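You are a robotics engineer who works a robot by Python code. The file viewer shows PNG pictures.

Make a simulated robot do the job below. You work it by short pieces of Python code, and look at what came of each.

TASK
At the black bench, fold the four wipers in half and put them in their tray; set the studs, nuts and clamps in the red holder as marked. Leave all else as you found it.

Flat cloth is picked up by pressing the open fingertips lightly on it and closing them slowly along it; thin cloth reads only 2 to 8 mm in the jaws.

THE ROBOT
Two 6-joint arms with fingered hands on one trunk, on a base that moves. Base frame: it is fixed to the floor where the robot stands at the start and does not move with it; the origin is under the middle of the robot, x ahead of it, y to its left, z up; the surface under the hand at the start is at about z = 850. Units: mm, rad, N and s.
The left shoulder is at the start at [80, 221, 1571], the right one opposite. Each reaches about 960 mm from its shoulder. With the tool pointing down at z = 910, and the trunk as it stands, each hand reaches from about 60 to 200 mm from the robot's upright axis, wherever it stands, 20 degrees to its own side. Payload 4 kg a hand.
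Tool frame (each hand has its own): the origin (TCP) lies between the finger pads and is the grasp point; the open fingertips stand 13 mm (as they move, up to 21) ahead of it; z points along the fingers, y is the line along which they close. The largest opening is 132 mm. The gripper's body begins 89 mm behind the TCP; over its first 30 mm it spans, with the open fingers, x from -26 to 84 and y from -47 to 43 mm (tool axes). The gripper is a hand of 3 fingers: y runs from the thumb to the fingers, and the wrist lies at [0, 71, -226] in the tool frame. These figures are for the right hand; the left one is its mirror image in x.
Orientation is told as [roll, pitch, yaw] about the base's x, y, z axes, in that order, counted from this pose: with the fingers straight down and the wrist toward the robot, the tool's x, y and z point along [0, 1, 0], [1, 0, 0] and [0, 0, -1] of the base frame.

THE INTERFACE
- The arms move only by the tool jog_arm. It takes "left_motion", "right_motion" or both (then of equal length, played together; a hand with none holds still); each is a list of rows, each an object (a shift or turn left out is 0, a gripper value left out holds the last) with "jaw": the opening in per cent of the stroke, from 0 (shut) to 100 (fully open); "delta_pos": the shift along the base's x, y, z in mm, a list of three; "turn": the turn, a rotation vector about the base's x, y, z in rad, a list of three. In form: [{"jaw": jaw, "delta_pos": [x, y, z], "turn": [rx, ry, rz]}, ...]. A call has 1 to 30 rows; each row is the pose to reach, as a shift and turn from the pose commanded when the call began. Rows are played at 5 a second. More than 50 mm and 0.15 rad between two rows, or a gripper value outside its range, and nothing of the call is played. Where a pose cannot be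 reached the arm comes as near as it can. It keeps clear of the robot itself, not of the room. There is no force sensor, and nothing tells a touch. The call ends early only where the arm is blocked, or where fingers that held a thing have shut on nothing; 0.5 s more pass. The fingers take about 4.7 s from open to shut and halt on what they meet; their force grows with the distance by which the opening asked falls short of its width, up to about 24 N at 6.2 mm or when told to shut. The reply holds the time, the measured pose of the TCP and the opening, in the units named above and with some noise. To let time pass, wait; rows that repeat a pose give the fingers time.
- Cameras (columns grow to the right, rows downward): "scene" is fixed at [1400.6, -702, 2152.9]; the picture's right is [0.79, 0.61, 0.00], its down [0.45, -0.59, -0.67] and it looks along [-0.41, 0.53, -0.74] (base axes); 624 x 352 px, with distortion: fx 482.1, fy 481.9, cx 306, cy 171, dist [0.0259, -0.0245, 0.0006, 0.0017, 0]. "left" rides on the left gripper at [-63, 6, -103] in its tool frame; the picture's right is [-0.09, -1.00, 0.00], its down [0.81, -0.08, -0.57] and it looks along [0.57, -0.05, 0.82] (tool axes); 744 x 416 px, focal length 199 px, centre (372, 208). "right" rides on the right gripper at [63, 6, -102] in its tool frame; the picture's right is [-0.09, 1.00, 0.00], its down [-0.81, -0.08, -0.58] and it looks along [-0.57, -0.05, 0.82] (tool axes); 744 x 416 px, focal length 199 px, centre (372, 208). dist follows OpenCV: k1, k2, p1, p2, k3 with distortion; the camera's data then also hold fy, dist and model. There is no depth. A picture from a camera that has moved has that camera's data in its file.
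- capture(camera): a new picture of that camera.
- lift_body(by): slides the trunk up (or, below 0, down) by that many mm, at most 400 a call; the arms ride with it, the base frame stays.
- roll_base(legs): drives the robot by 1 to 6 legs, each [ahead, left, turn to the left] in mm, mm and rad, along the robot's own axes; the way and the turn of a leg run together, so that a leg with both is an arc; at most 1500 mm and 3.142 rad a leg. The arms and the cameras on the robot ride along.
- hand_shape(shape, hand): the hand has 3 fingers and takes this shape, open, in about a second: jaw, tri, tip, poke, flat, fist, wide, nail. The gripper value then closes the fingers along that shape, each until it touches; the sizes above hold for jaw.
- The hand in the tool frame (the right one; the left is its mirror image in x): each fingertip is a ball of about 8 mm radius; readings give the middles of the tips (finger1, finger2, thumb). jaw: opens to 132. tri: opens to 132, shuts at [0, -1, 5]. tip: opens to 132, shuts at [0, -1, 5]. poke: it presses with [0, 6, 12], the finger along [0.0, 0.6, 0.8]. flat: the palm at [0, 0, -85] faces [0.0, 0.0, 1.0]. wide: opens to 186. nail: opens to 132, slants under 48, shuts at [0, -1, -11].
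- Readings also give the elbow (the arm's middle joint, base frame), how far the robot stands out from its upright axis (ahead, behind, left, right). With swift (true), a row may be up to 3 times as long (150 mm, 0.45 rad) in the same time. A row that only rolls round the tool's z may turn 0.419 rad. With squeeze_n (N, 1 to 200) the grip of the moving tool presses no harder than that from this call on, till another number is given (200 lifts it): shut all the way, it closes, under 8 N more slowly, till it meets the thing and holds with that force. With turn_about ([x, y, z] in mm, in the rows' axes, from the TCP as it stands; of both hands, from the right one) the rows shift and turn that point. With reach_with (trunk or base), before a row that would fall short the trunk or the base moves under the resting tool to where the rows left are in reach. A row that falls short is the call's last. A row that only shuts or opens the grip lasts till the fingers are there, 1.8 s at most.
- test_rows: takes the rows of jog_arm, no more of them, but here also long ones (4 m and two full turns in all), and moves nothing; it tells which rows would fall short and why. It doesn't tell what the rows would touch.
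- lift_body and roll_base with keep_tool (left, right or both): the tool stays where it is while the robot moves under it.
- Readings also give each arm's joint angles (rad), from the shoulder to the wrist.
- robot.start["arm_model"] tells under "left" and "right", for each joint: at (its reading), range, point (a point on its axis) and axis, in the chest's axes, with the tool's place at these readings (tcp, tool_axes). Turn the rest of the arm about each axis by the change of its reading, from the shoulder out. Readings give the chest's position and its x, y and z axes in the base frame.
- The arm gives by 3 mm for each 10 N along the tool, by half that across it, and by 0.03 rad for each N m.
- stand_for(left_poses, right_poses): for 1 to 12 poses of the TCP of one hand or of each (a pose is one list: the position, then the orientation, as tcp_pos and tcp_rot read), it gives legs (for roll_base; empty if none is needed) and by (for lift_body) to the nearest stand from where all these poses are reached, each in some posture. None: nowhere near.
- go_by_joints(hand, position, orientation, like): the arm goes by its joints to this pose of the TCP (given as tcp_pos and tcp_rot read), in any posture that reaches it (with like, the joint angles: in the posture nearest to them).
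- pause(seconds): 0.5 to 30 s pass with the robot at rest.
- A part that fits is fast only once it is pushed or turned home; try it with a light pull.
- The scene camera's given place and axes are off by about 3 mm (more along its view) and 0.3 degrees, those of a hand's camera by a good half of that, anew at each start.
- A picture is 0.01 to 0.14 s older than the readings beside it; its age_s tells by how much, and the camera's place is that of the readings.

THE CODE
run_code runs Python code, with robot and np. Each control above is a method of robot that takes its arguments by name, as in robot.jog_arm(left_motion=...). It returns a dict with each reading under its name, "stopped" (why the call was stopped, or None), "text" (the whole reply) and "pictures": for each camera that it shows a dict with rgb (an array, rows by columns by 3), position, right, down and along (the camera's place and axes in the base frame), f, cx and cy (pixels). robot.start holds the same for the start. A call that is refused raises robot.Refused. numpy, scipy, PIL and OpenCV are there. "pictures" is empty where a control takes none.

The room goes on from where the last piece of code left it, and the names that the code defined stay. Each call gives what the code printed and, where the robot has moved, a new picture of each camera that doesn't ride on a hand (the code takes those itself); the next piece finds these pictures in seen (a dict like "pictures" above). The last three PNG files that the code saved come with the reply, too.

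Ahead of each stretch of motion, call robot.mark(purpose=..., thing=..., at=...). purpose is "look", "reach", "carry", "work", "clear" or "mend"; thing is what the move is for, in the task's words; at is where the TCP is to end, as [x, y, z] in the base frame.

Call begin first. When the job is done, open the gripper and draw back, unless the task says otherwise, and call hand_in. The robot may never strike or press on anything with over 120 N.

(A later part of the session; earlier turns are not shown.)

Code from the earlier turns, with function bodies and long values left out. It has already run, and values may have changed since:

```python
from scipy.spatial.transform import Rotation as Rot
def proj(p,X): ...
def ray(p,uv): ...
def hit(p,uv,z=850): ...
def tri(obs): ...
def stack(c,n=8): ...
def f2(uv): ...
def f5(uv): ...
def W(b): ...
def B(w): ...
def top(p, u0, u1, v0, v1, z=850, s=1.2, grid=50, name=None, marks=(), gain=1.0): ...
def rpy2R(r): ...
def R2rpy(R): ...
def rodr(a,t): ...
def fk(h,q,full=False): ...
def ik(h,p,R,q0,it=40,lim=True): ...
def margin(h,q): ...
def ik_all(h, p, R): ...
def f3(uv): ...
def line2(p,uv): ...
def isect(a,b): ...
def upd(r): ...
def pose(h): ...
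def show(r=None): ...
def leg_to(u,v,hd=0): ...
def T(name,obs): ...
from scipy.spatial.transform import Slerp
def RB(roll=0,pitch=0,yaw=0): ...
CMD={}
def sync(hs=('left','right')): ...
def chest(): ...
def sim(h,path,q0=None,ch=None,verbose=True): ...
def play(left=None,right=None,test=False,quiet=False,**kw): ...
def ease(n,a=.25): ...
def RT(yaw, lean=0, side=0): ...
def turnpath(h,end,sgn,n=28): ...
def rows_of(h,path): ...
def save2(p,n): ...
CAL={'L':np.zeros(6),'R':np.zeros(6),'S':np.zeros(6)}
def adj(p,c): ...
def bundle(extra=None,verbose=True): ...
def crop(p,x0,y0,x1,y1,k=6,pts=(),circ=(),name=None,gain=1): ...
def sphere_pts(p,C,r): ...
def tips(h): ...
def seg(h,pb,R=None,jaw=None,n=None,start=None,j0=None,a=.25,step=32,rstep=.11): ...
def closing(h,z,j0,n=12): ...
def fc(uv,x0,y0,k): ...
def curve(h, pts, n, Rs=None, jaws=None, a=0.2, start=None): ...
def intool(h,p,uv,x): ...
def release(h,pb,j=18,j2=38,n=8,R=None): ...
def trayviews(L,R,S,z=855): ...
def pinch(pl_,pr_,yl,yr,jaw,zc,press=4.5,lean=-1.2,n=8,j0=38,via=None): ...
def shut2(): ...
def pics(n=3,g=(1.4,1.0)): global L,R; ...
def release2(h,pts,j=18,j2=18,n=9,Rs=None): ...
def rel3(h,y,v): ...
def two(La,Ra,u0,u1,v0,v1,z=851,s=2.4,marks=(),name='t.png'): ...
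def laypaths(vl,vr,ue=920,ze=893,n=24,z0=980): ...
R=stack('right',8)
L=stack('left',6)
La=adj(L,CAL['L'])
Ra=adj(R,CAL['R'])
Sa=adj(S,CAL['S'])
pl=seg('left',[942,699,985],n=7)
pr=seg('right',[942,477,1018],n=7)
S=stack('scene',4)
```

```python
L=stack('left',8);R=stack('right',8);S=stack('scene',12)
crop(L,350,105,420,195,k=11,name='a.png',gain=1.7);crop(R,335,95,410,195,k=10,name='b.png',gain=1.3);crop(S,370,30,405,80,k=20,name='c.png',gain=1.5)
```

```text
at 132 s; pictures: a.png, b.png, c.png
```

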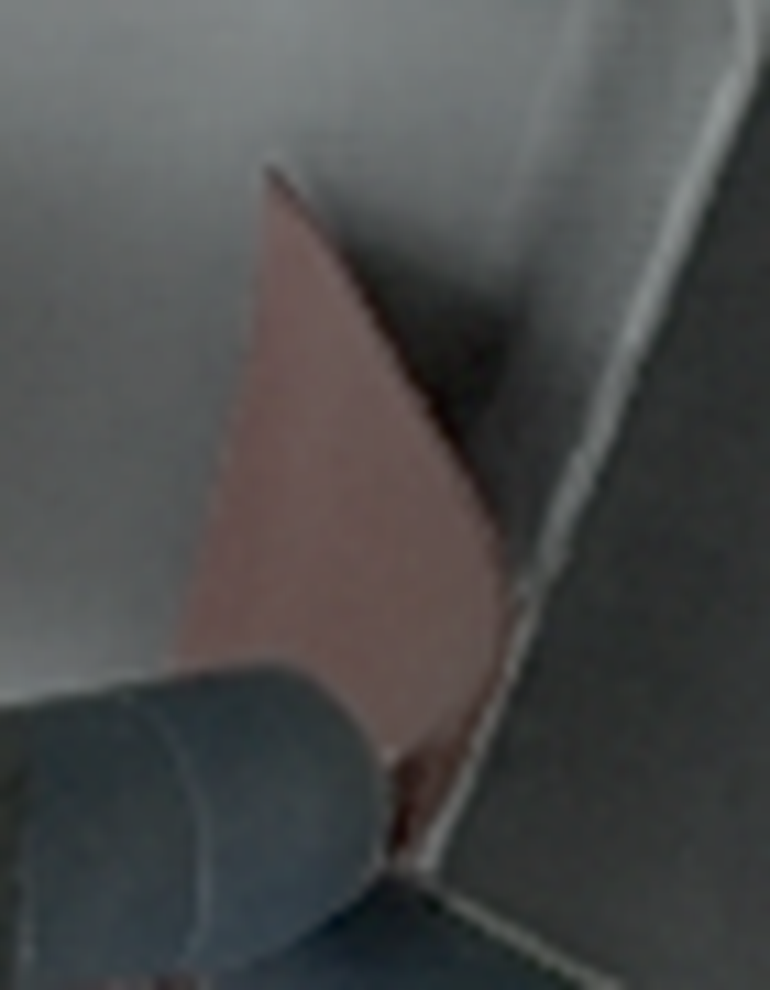

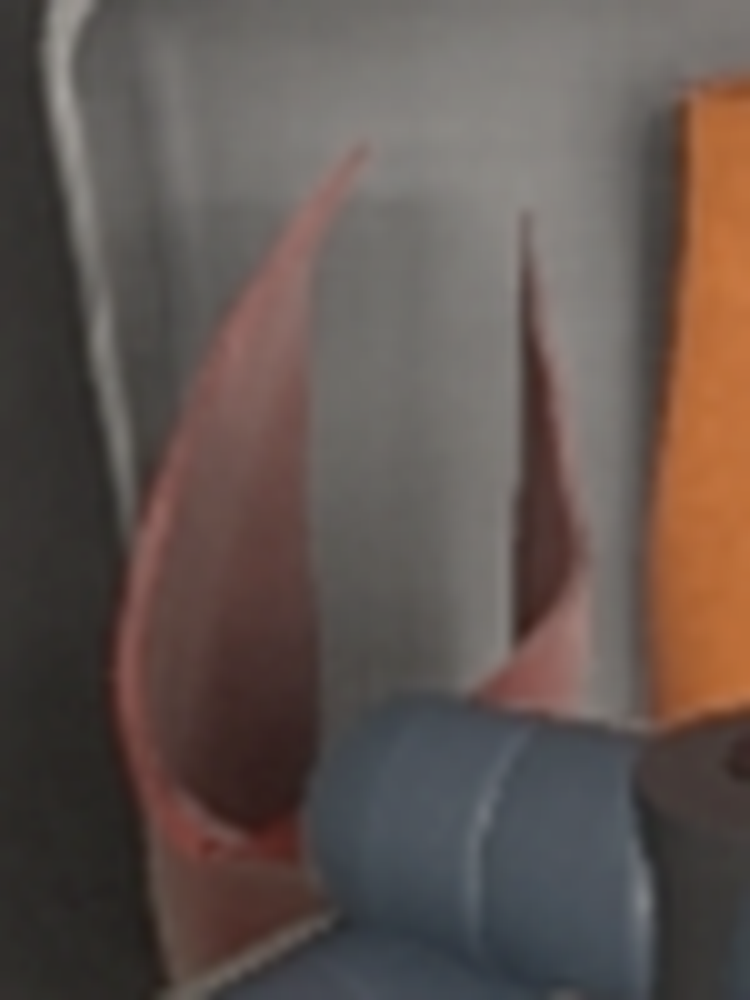

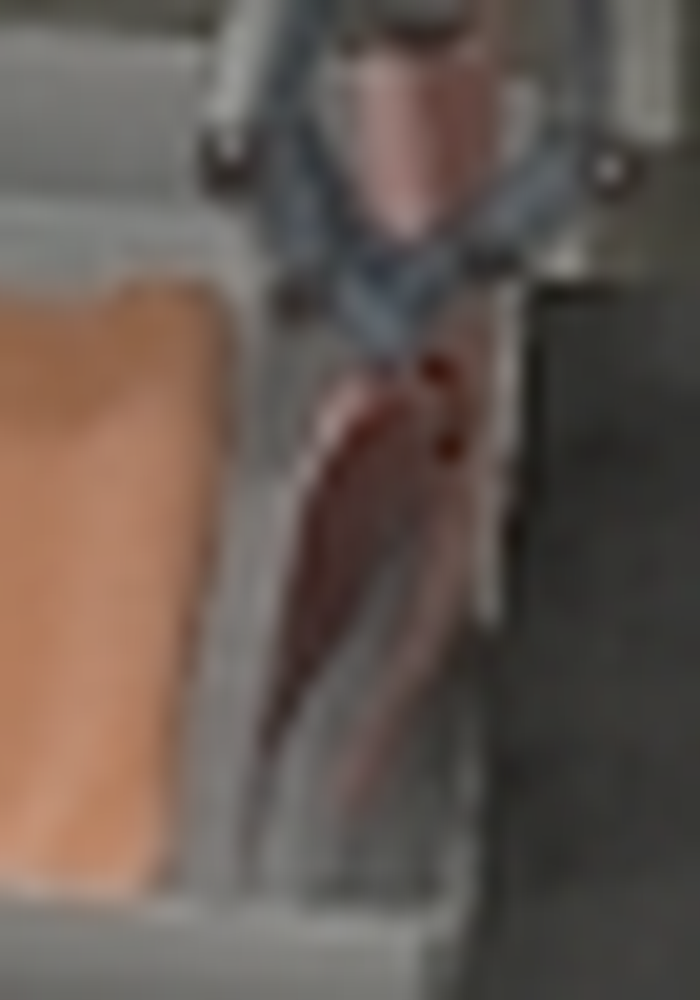

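```python
La=adj(L,CAL['L']);Ra=adj(R,CAL['R']);Sa=adj(S,CAL['S'])
T('near R',[(Ra,fc((526,208),335,95,10)),(Sa,fc((243,890),370,30,20))])
T('far R',[(Ra,fc((365,145),335,95,10)),(Sa,fc((340,820),370,30,20))])
for z in(855,865,875): print(B(hit(La,fc((270,165),350,105,11),z)))
```

```text
near R [923.3 457.4 882.2] [[-0.0, 0.0], [-0.0, -0.0]]
far R [940.5 445.  911.7] [[-0.9, 0.1], [-0.2, -0.0]]
[939.1 718.1 855. ]
[938.4 719.9 865. ]
[937.7 721.8 875. ]
at 132 s; pictures: none, as the robot has not moved
```

```python
robot.mark(purpose='carry',thing='pink wiper',at=W([822,475,891]).tolist())
def through(h,pts,ns,Rs=None):
    # waypoints with given row counts between them, smoothed in time
    from scipy.interpolate import PchipInterpolator
    p0,R_=CMD[h]; Pn=np.array([B(p0)]+[np.array(p,float) for p in pts]); t=np.r_[0,np.cumsum(ns)]
    f=PchipInterpolator(t,Pn); sl=Slerp(t,Rot.from_matrix(np.array([R_]+list(Rs or [R_]*len(pts)))))
    return [(W(f(i)),sl(i).as_matrix(),None) for i in range(1,t[-1]+1)]
ns=[4,5,5,7]
pl=through('left',[[936,699,964],[898,699,957],[860,699,922],[818,699,891]],ns);pr=through('right',[[938,476,983],[898,476,975],[864,476,932],[822,475,891]],ns)
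sim('left',pl);sim('right',pr)
r=play(pl,pr); pics(4); S=stack('scene',4); crop(S,310,0,430,110,k=9,name='s.png')
```

```text
left err 0.0001 maxstep 0.05 margins [1.81, 1.42, 1.01, 2.67, 0.75, 0.12] end [-0.06, 0.33, 1.55, -0.19, -1.21, -2.86] min|j6| 1.18
right err 0.0001 maxstep 0.06 margins [1.48, 1.29, 0.92, 2.6, 0.77, 0.19] end [-0.38, 0.45, 1.38, -0.26, -1.18, -2.74] min|j6| 1.14
t 137.0 stopped None
  left [819.2 699.9 891.5] rpy [   0.2    0.1 -167.9] open 2.7 q [-0.06, 0.33, 1.57, -0.19, -1.22, -2.86]
  right [822.  474.8 891. ] rpy [ -0.2  -0.1 179.9] open 0.3 q [-0.38, 0.44, 1.4, -0.26, -1.18, -2.74]
  base [175.2 497.6] hd -0.18 chest [ 177.4  497.6 1388.6]
at 137 s; pictures: scene, l.png, r.png, s.png
```

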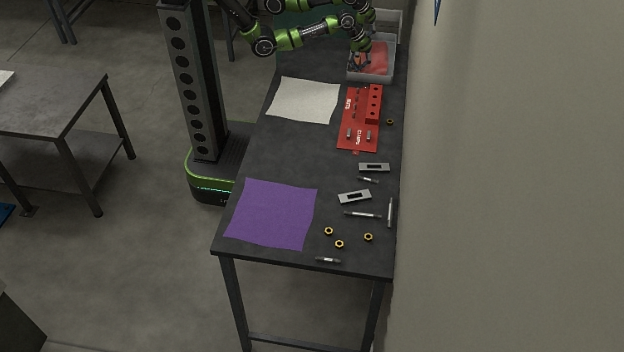

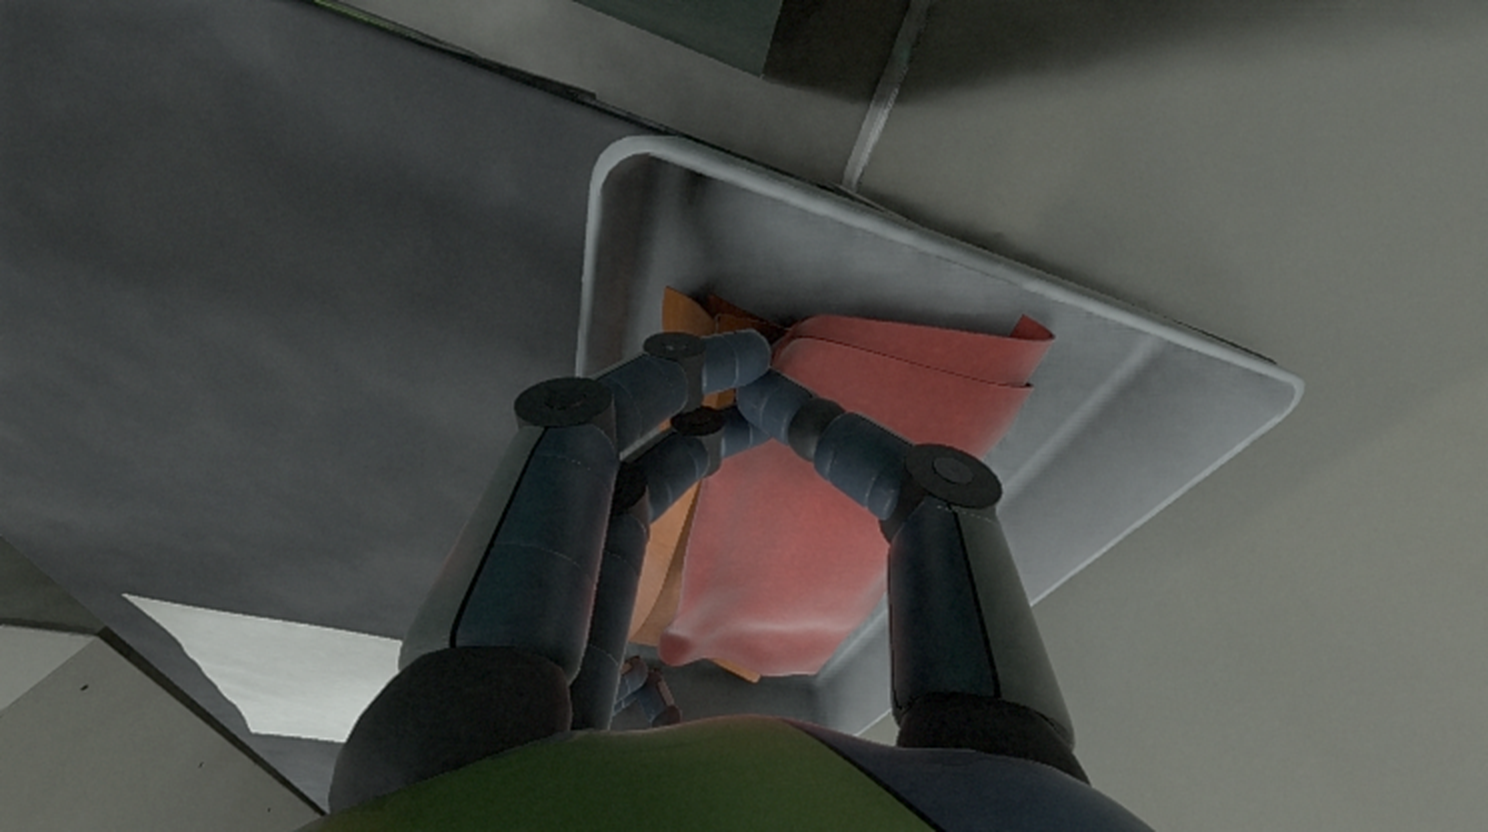

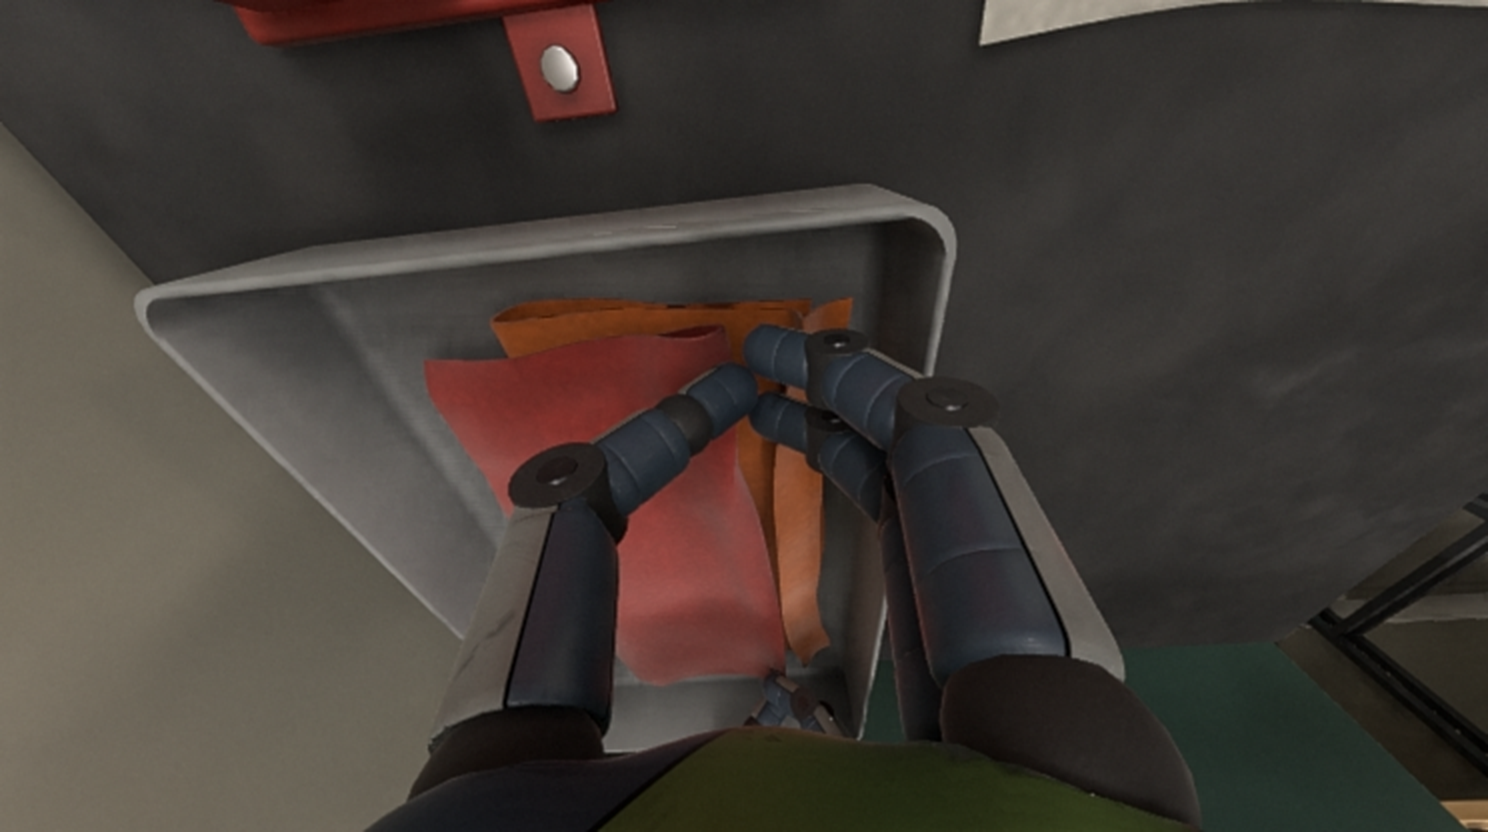

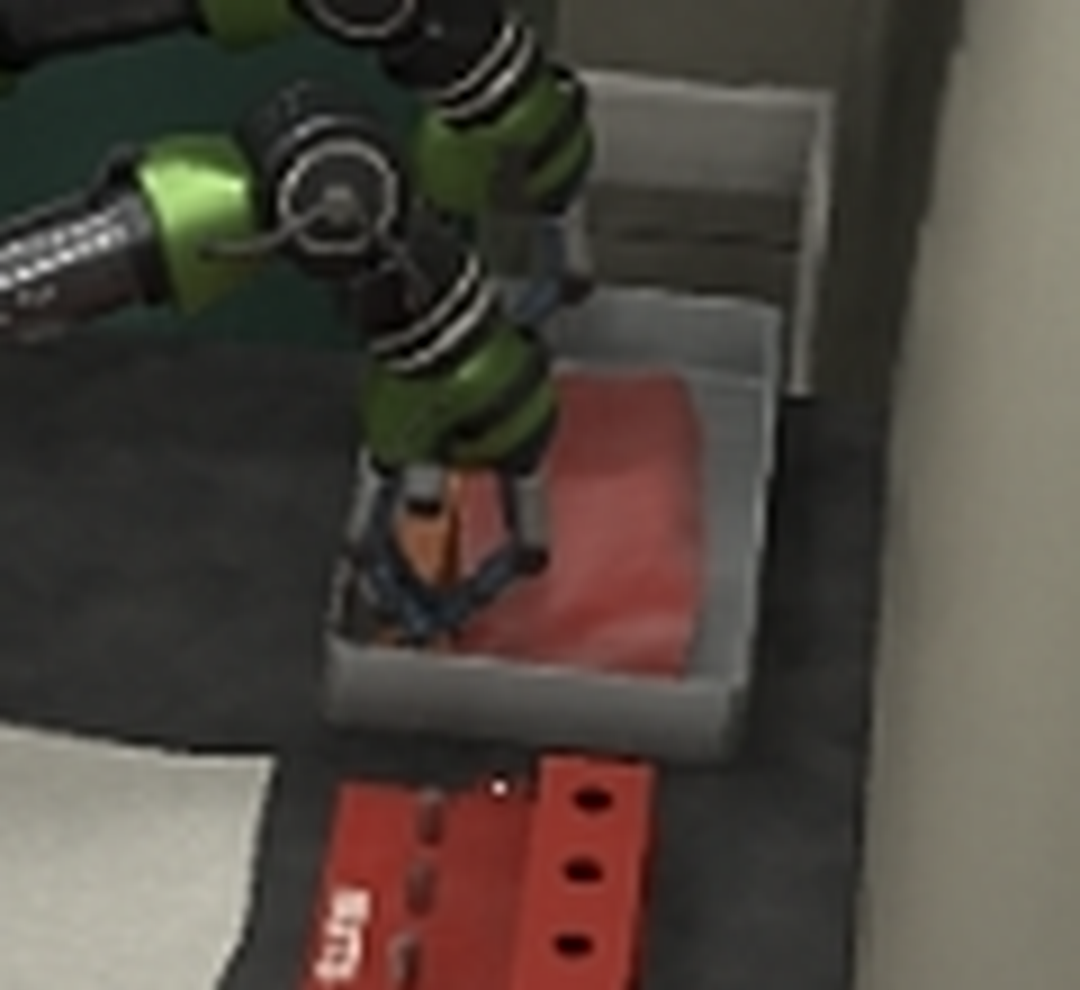

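```python
L=stack('left',12);R=stack('right',10);S=stack('scene',10)
crop(L,360,130,560,240,k=8,name='a.png',gain=2.0);crop(R,195,135,445,260,k=6,name='b.png',gain=1.5)
trayviews(L,R,S,z=864)
```

```text
at 137 s; pictures: a.png, b.png, t.png
```

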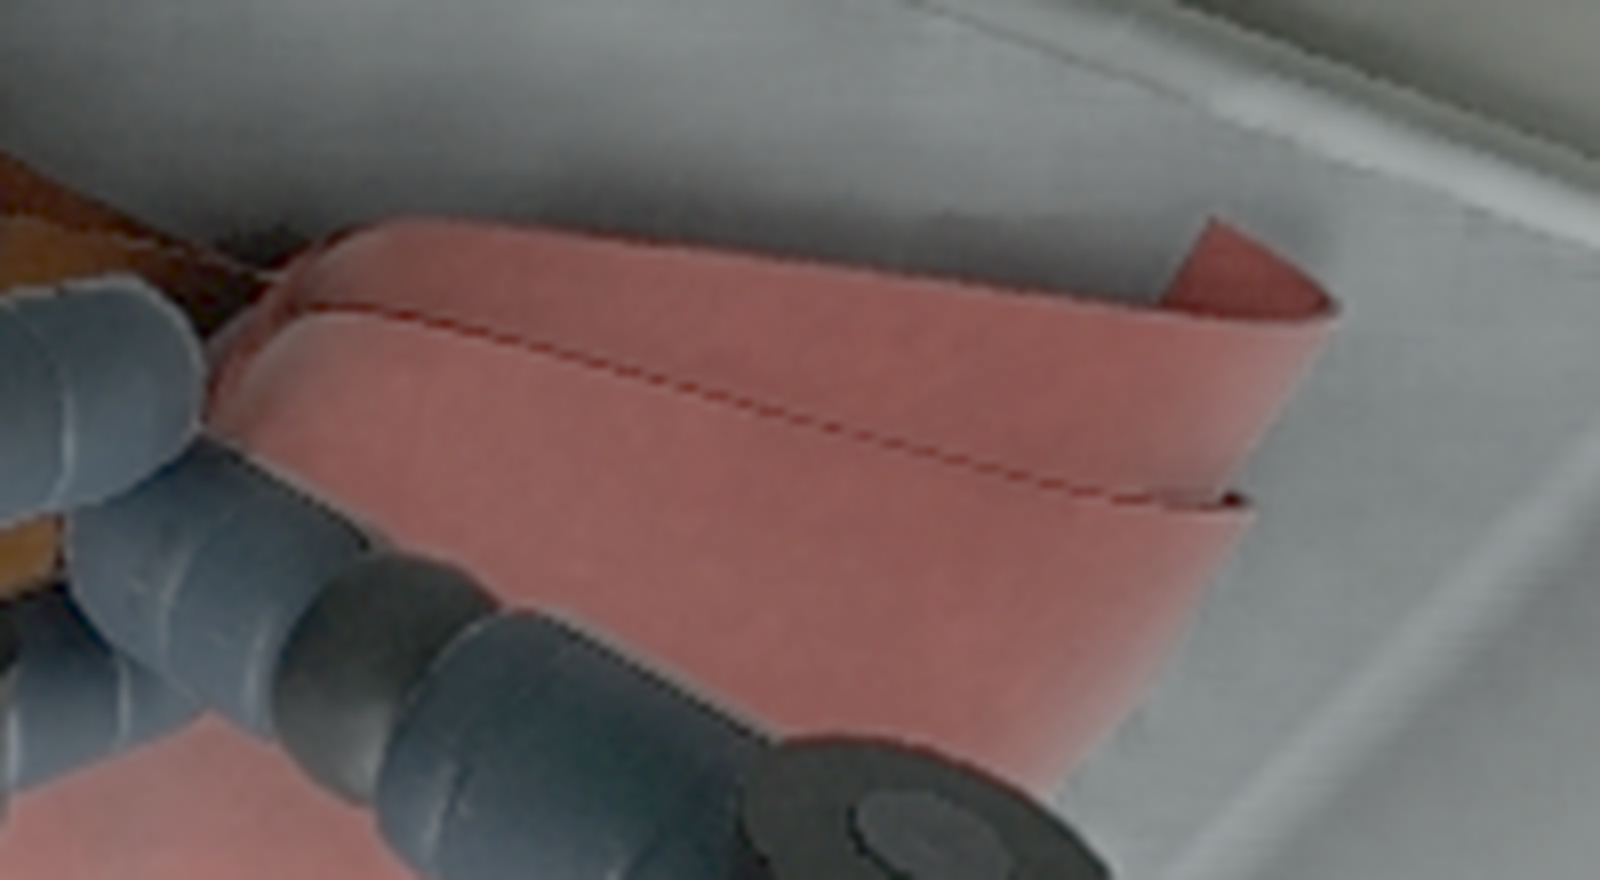

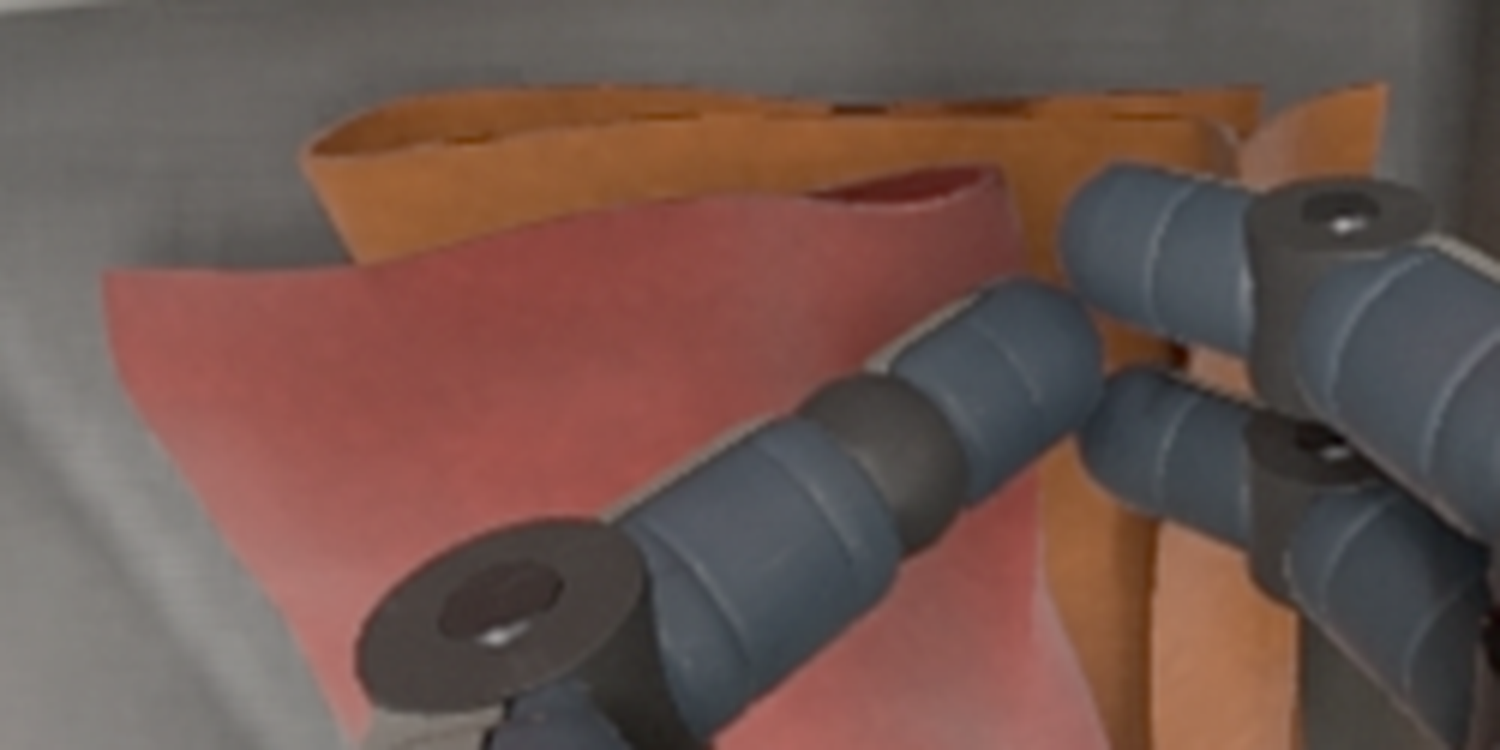

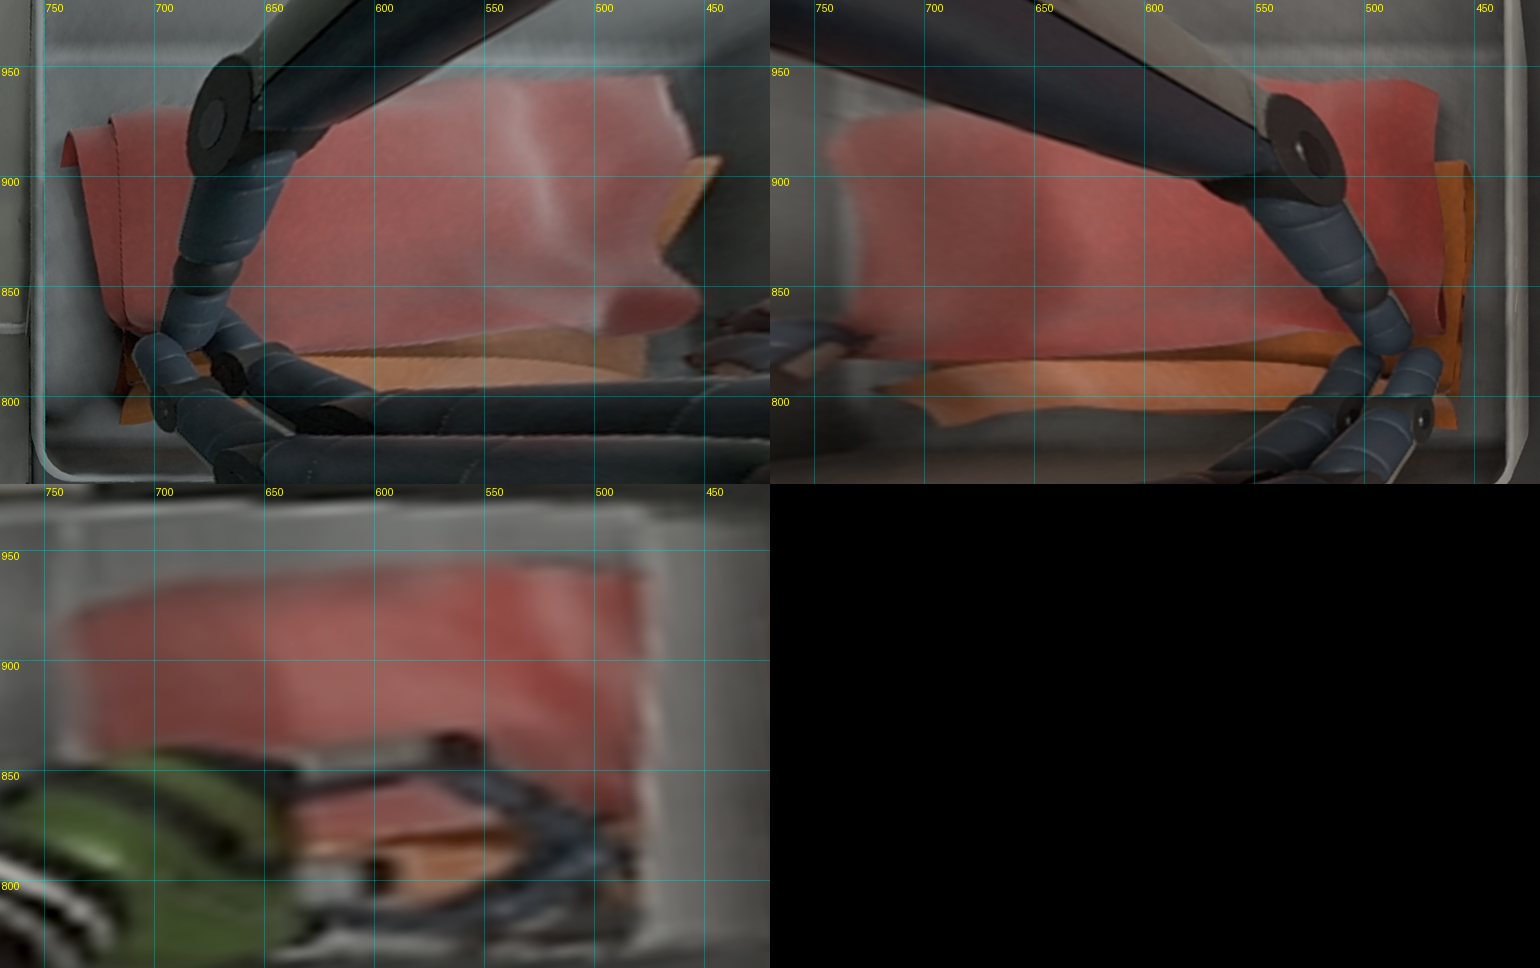

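```python
La=adj(L,CAL['L']);Ra=adj(R,CAL['R']);Sa=adj(S,CAL['S'])
crop(L,300,285,440,355,k=11,name='a.png',gain=1.6)
for uv in [(1003,178),(960,200),(900,208),(815,198),(740,195)]:
    print(uv,[B(hit(Ra,fc(uv,195,135,6),z)) for z in (865,875,885)])
for uv in [(659,645),(675,665),(700,662),(690,640)]:
    print(uv,[B(hit(La,f2(uv),z)) for z in (865,875,885)])
```

```text
(1003, 178) [array([827.9, 464.1, 865. ]), array([826.9, 460. , 875. ]), array([826. , 455.9, 885. ])]
(960, 200) [array([833.1, 466.3, 865. ]), array([831.8, 462. , 875. ]), array([830.4, 457.7, 885. ])]
(900, 208) [array([840.2, 466.6, 865. ]), array([838.2, 462.3, 875. ]), array([836.3, 458. , 885. ])]
(815, 198) [array([849.7, 464.4, 865. ]), array([847. , 460.3, 875. ]), array([844.3, 456.2, 885. ])]
(740, 195) [array([858.1, 463.2, 865. ]), array([854.8, 459.2, 875. ]), array([851.5, 455.2, 885. ])]
(659, 645) [array([828.4, 480.3, 865. ]), array([826.1, 502.1, 875. ]), array([823.9, 523.9, 885. ])]
(675, 665) [array([844.5, 454.8, 865. ]), array([841. , 478.6, 875. ]), array([837.5, 502.4, 885. ])]
(700, 662) [array([860.3, 464.5, 865. ]), array([855.5, 487.6, 875. ]), array([850.8, 510.6, 885. ])]
(690, 640) [array([846.6, 493. , 865. ]), array([842.9, 513.8, 875. ]), array([839.2, 534.6, 885. ])]
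at 137 s; pictures: a.png
```

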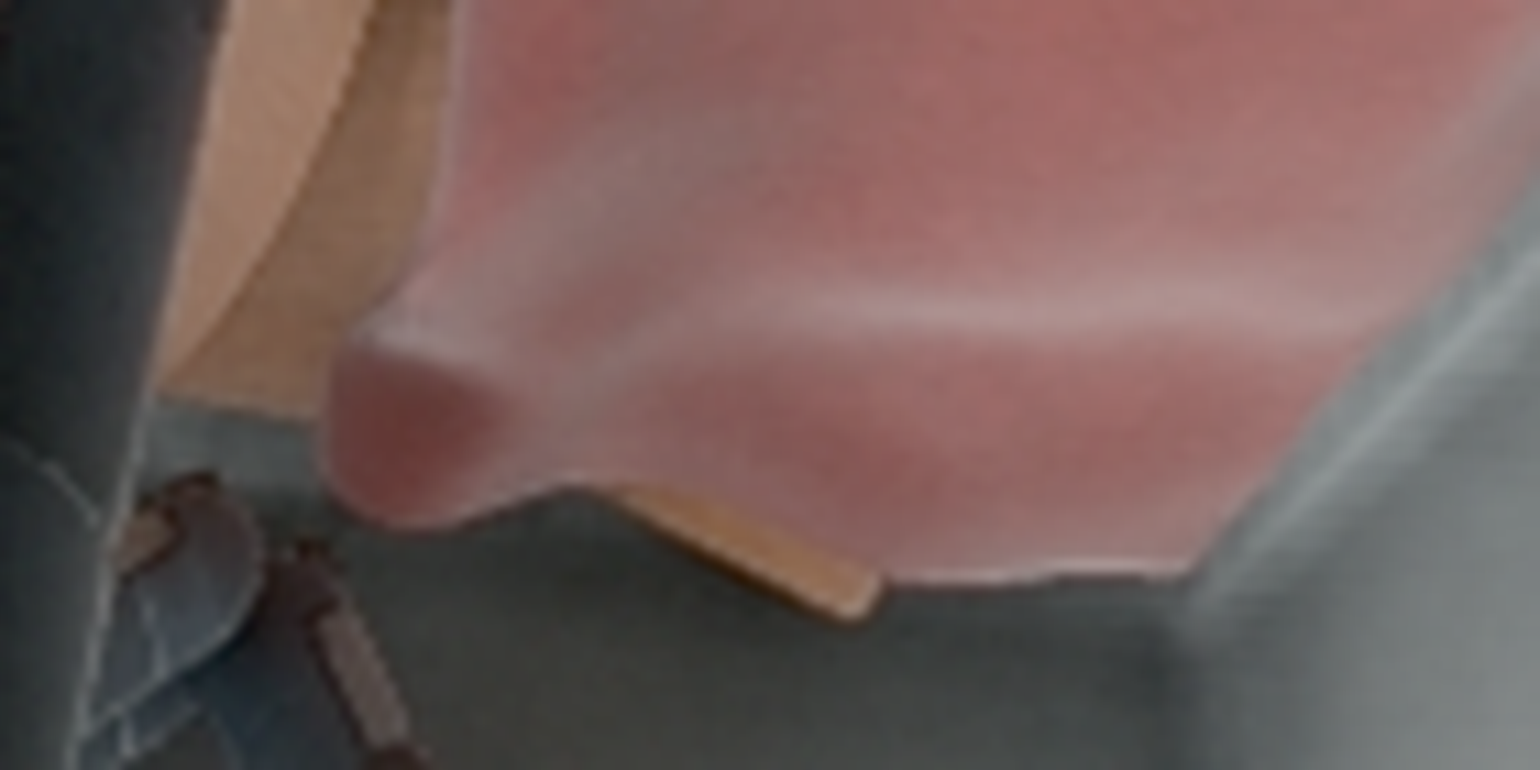

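```python
robot.mark(purpose='mend',thing='pink wiper',at=W([835,500,900]).tolist())
pl=seg('left',[835,694,975],n=8);pr=seg('right',[828,488,940],RT(180,12),32,n=8,j0=6)
sim('left',pl);sim('right',pr)
r=play(pl,pr); pics(4); S=stack('scene',6); crop(S,310,0,430,110,k=9,name='s.png')
```

```text
left err 0.0001 maxstep 0.03 margins [1.8, 1.49, 0.94, 2.68, 0.6, 0.11] end [-0.07, 0.45, 1.63, -0.18, -1.4, -2.89] min|j6| 1.22
right err 0.0001 maxstep 0.03 margins [1.43, 1.54, 1.0, 2.49, 0.84, 0.26] end [-0.44, 0.38, 1.56, -0.38, -1.12, -2.69] min|j6| 1.12
t 139.2 stopped None
  left [835.5 694.6 975.7] rpy [   0.2    0.1 -167.9] open 2.7 q [-0.07, 0.44, 1.65, -0.18, -1.41, -2.89]
  right [828.2 487.6 939.9] rpy [  0.   12.2 179.8] open 41.8 q [-0.44, 0.37, 1.59, -0.38, -1.12, -2.69]
  base [175.2 497.6] hd -0.18 chest [ 177.4  497.6 1388.6]
at 139 s; pictures: scene, l.png, r.png, s.png
```

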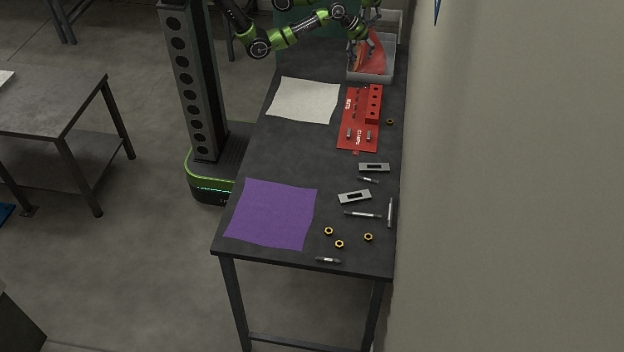

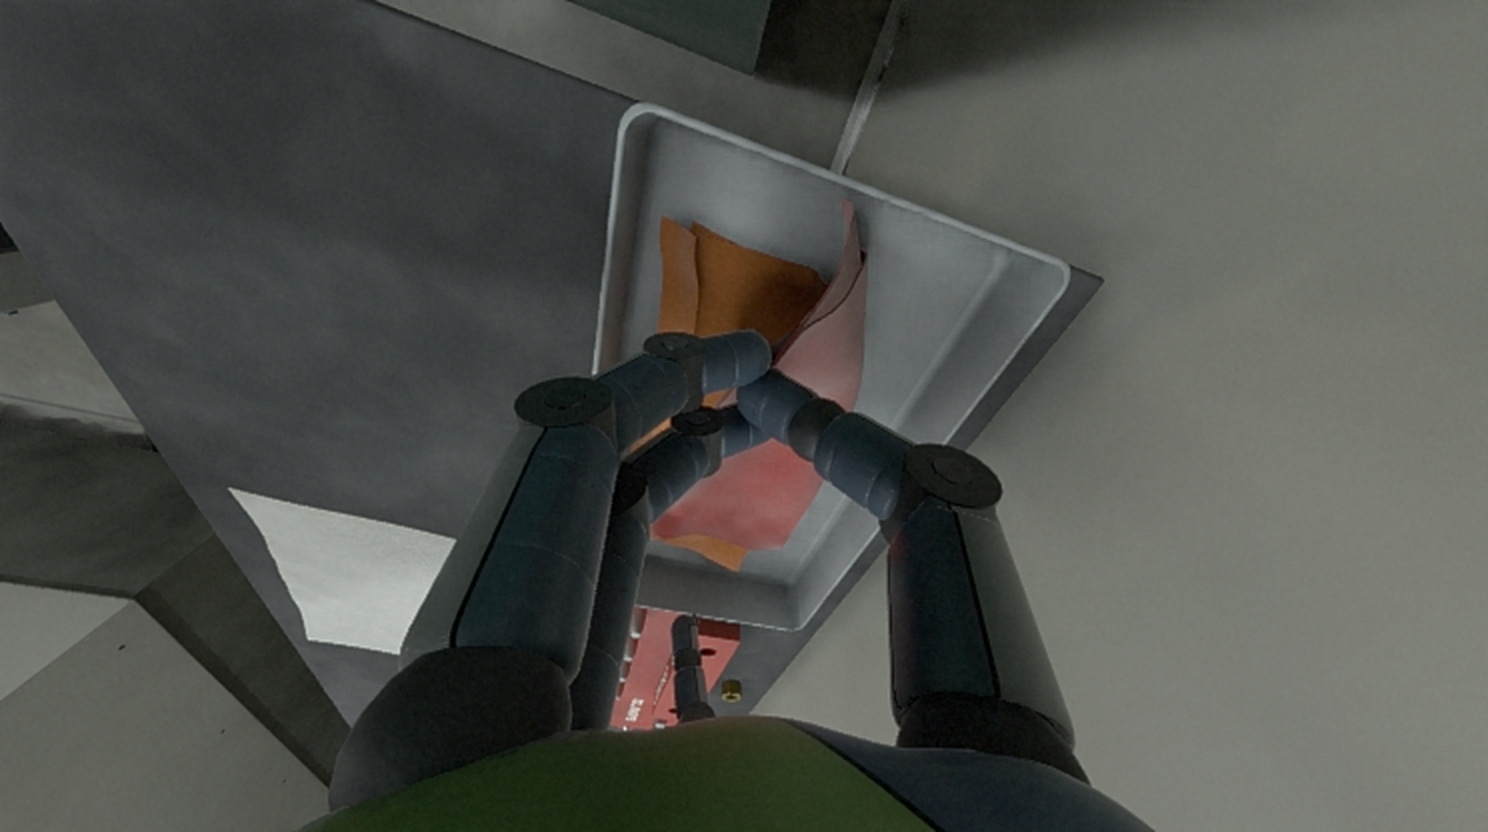

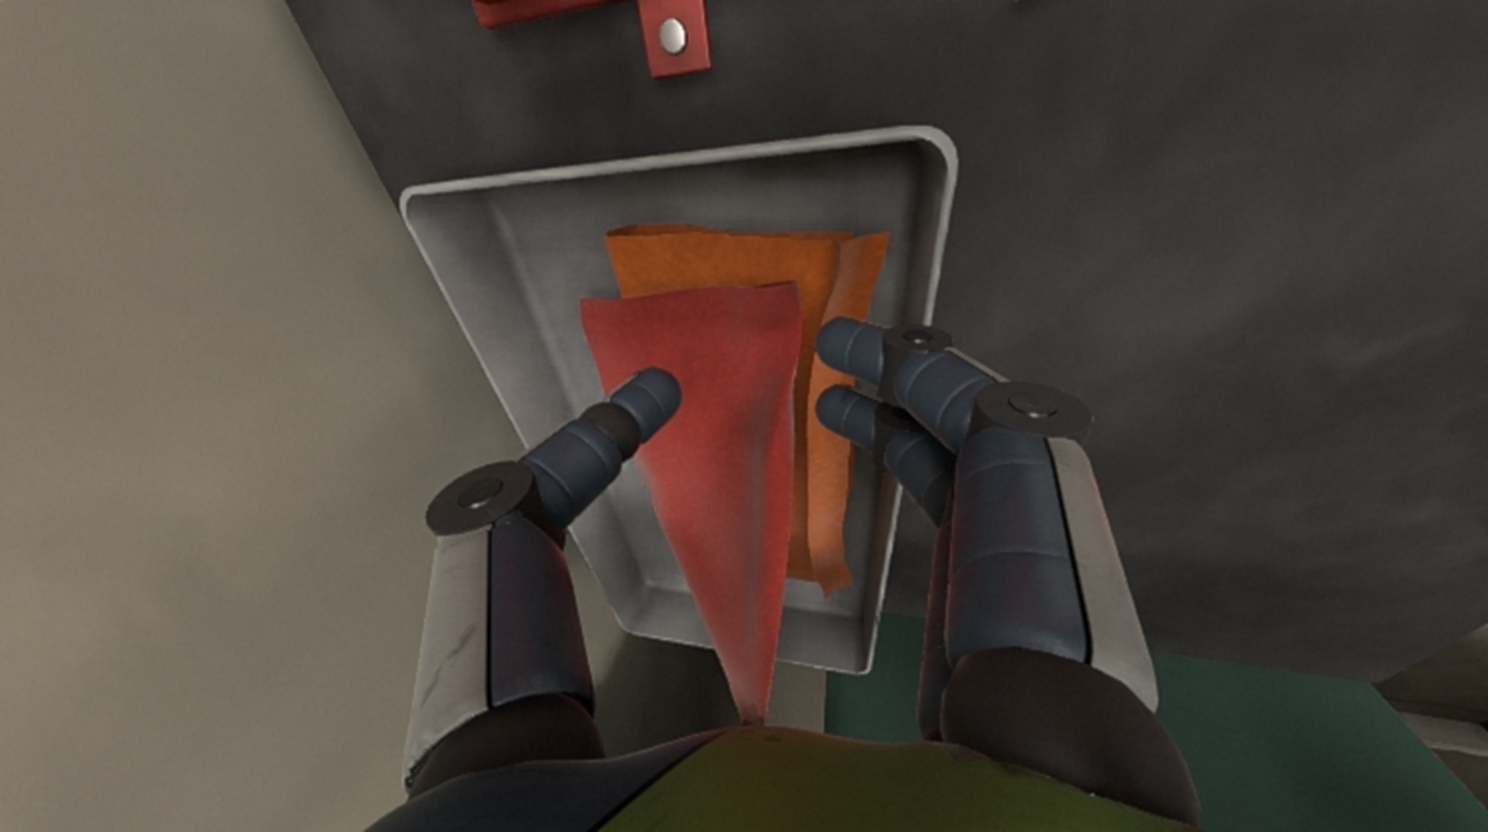

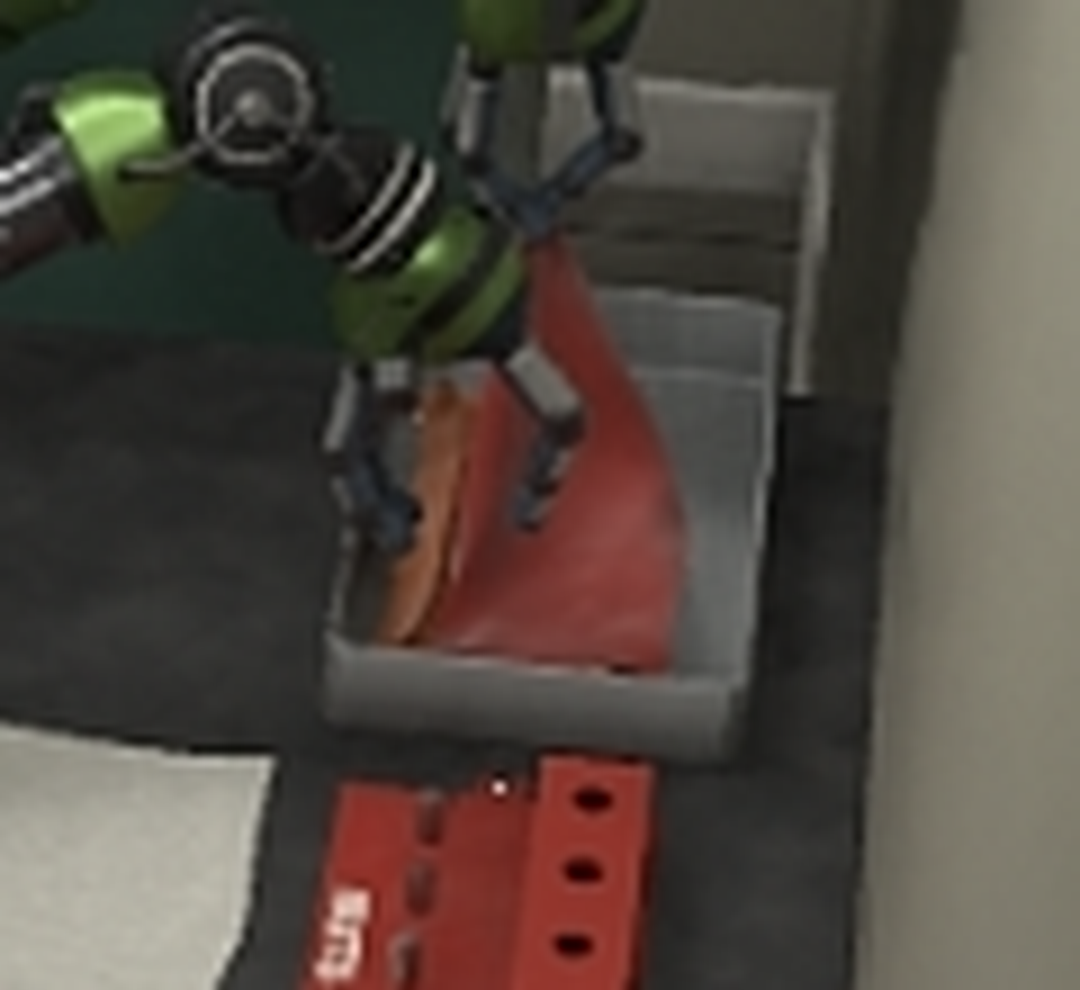

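```python
pl=seg('left',[842,700,1020],n=7);pr=seg('right',[832,525,928],RT(180,10,22),32,n=7)
sim('left',pl);sim('right',pr)
t=play(pl,pr,test=True)
if 'short' not in t['text']:
    r=play(pl,pr); pics(4); S=stack('scene',6); crop(S,310,0,430,110,k=9,name='s.png')
```

```text
left err 0.0000 maxstep 0.02 margins [1.8, 1.61, 0.91, 2.68, 0.51, 0.08] end [-0.06, 0.52, 1.66, -0.17, -1.5, -2.92] min|j6| 1.41
right err 0.0000 maxstep 0.07 margins [1.44, 1.5, 1.0, 2.51, 0.9, 0.31] end [-0.34, 0.35, 1.54, -0.01, -0.95, -2.65] min|j6| 0.95
every row is in reach
left fingertips at the last pose, as now bent (base frame): [[409.0, 1021.0, 1019.0], [429.0, 1006.0, 1018.0], [423.0, 1017.0, 1021.0]]
right fingertips at the last pose, as now bent (base frame): [[471.0, 832.0, 914.0], [460.0, 852.0, 923.0], [518.0, 867.0, 929.0]]
t 141.2 stopped None
  left [ 842.6  700.8 1020.4] rpy [   0.2    0.1 -167.9] open 2.7 q [-0.06, 0.51, 1.68, -0.17, -1.51, -2.92]
  right [831.8 524.5 927.5] rpy [-22.1   9.7 178.1] open 41.8 q [-0.35, 0.34, 1.56, -0.01, -0.96, -2.65]
  base [175.2 497.6] hd -0.18 chest [ 177.6  497.4 1388.6]
at 141 s; pictures: scene, l.png, r.png, s.png
```

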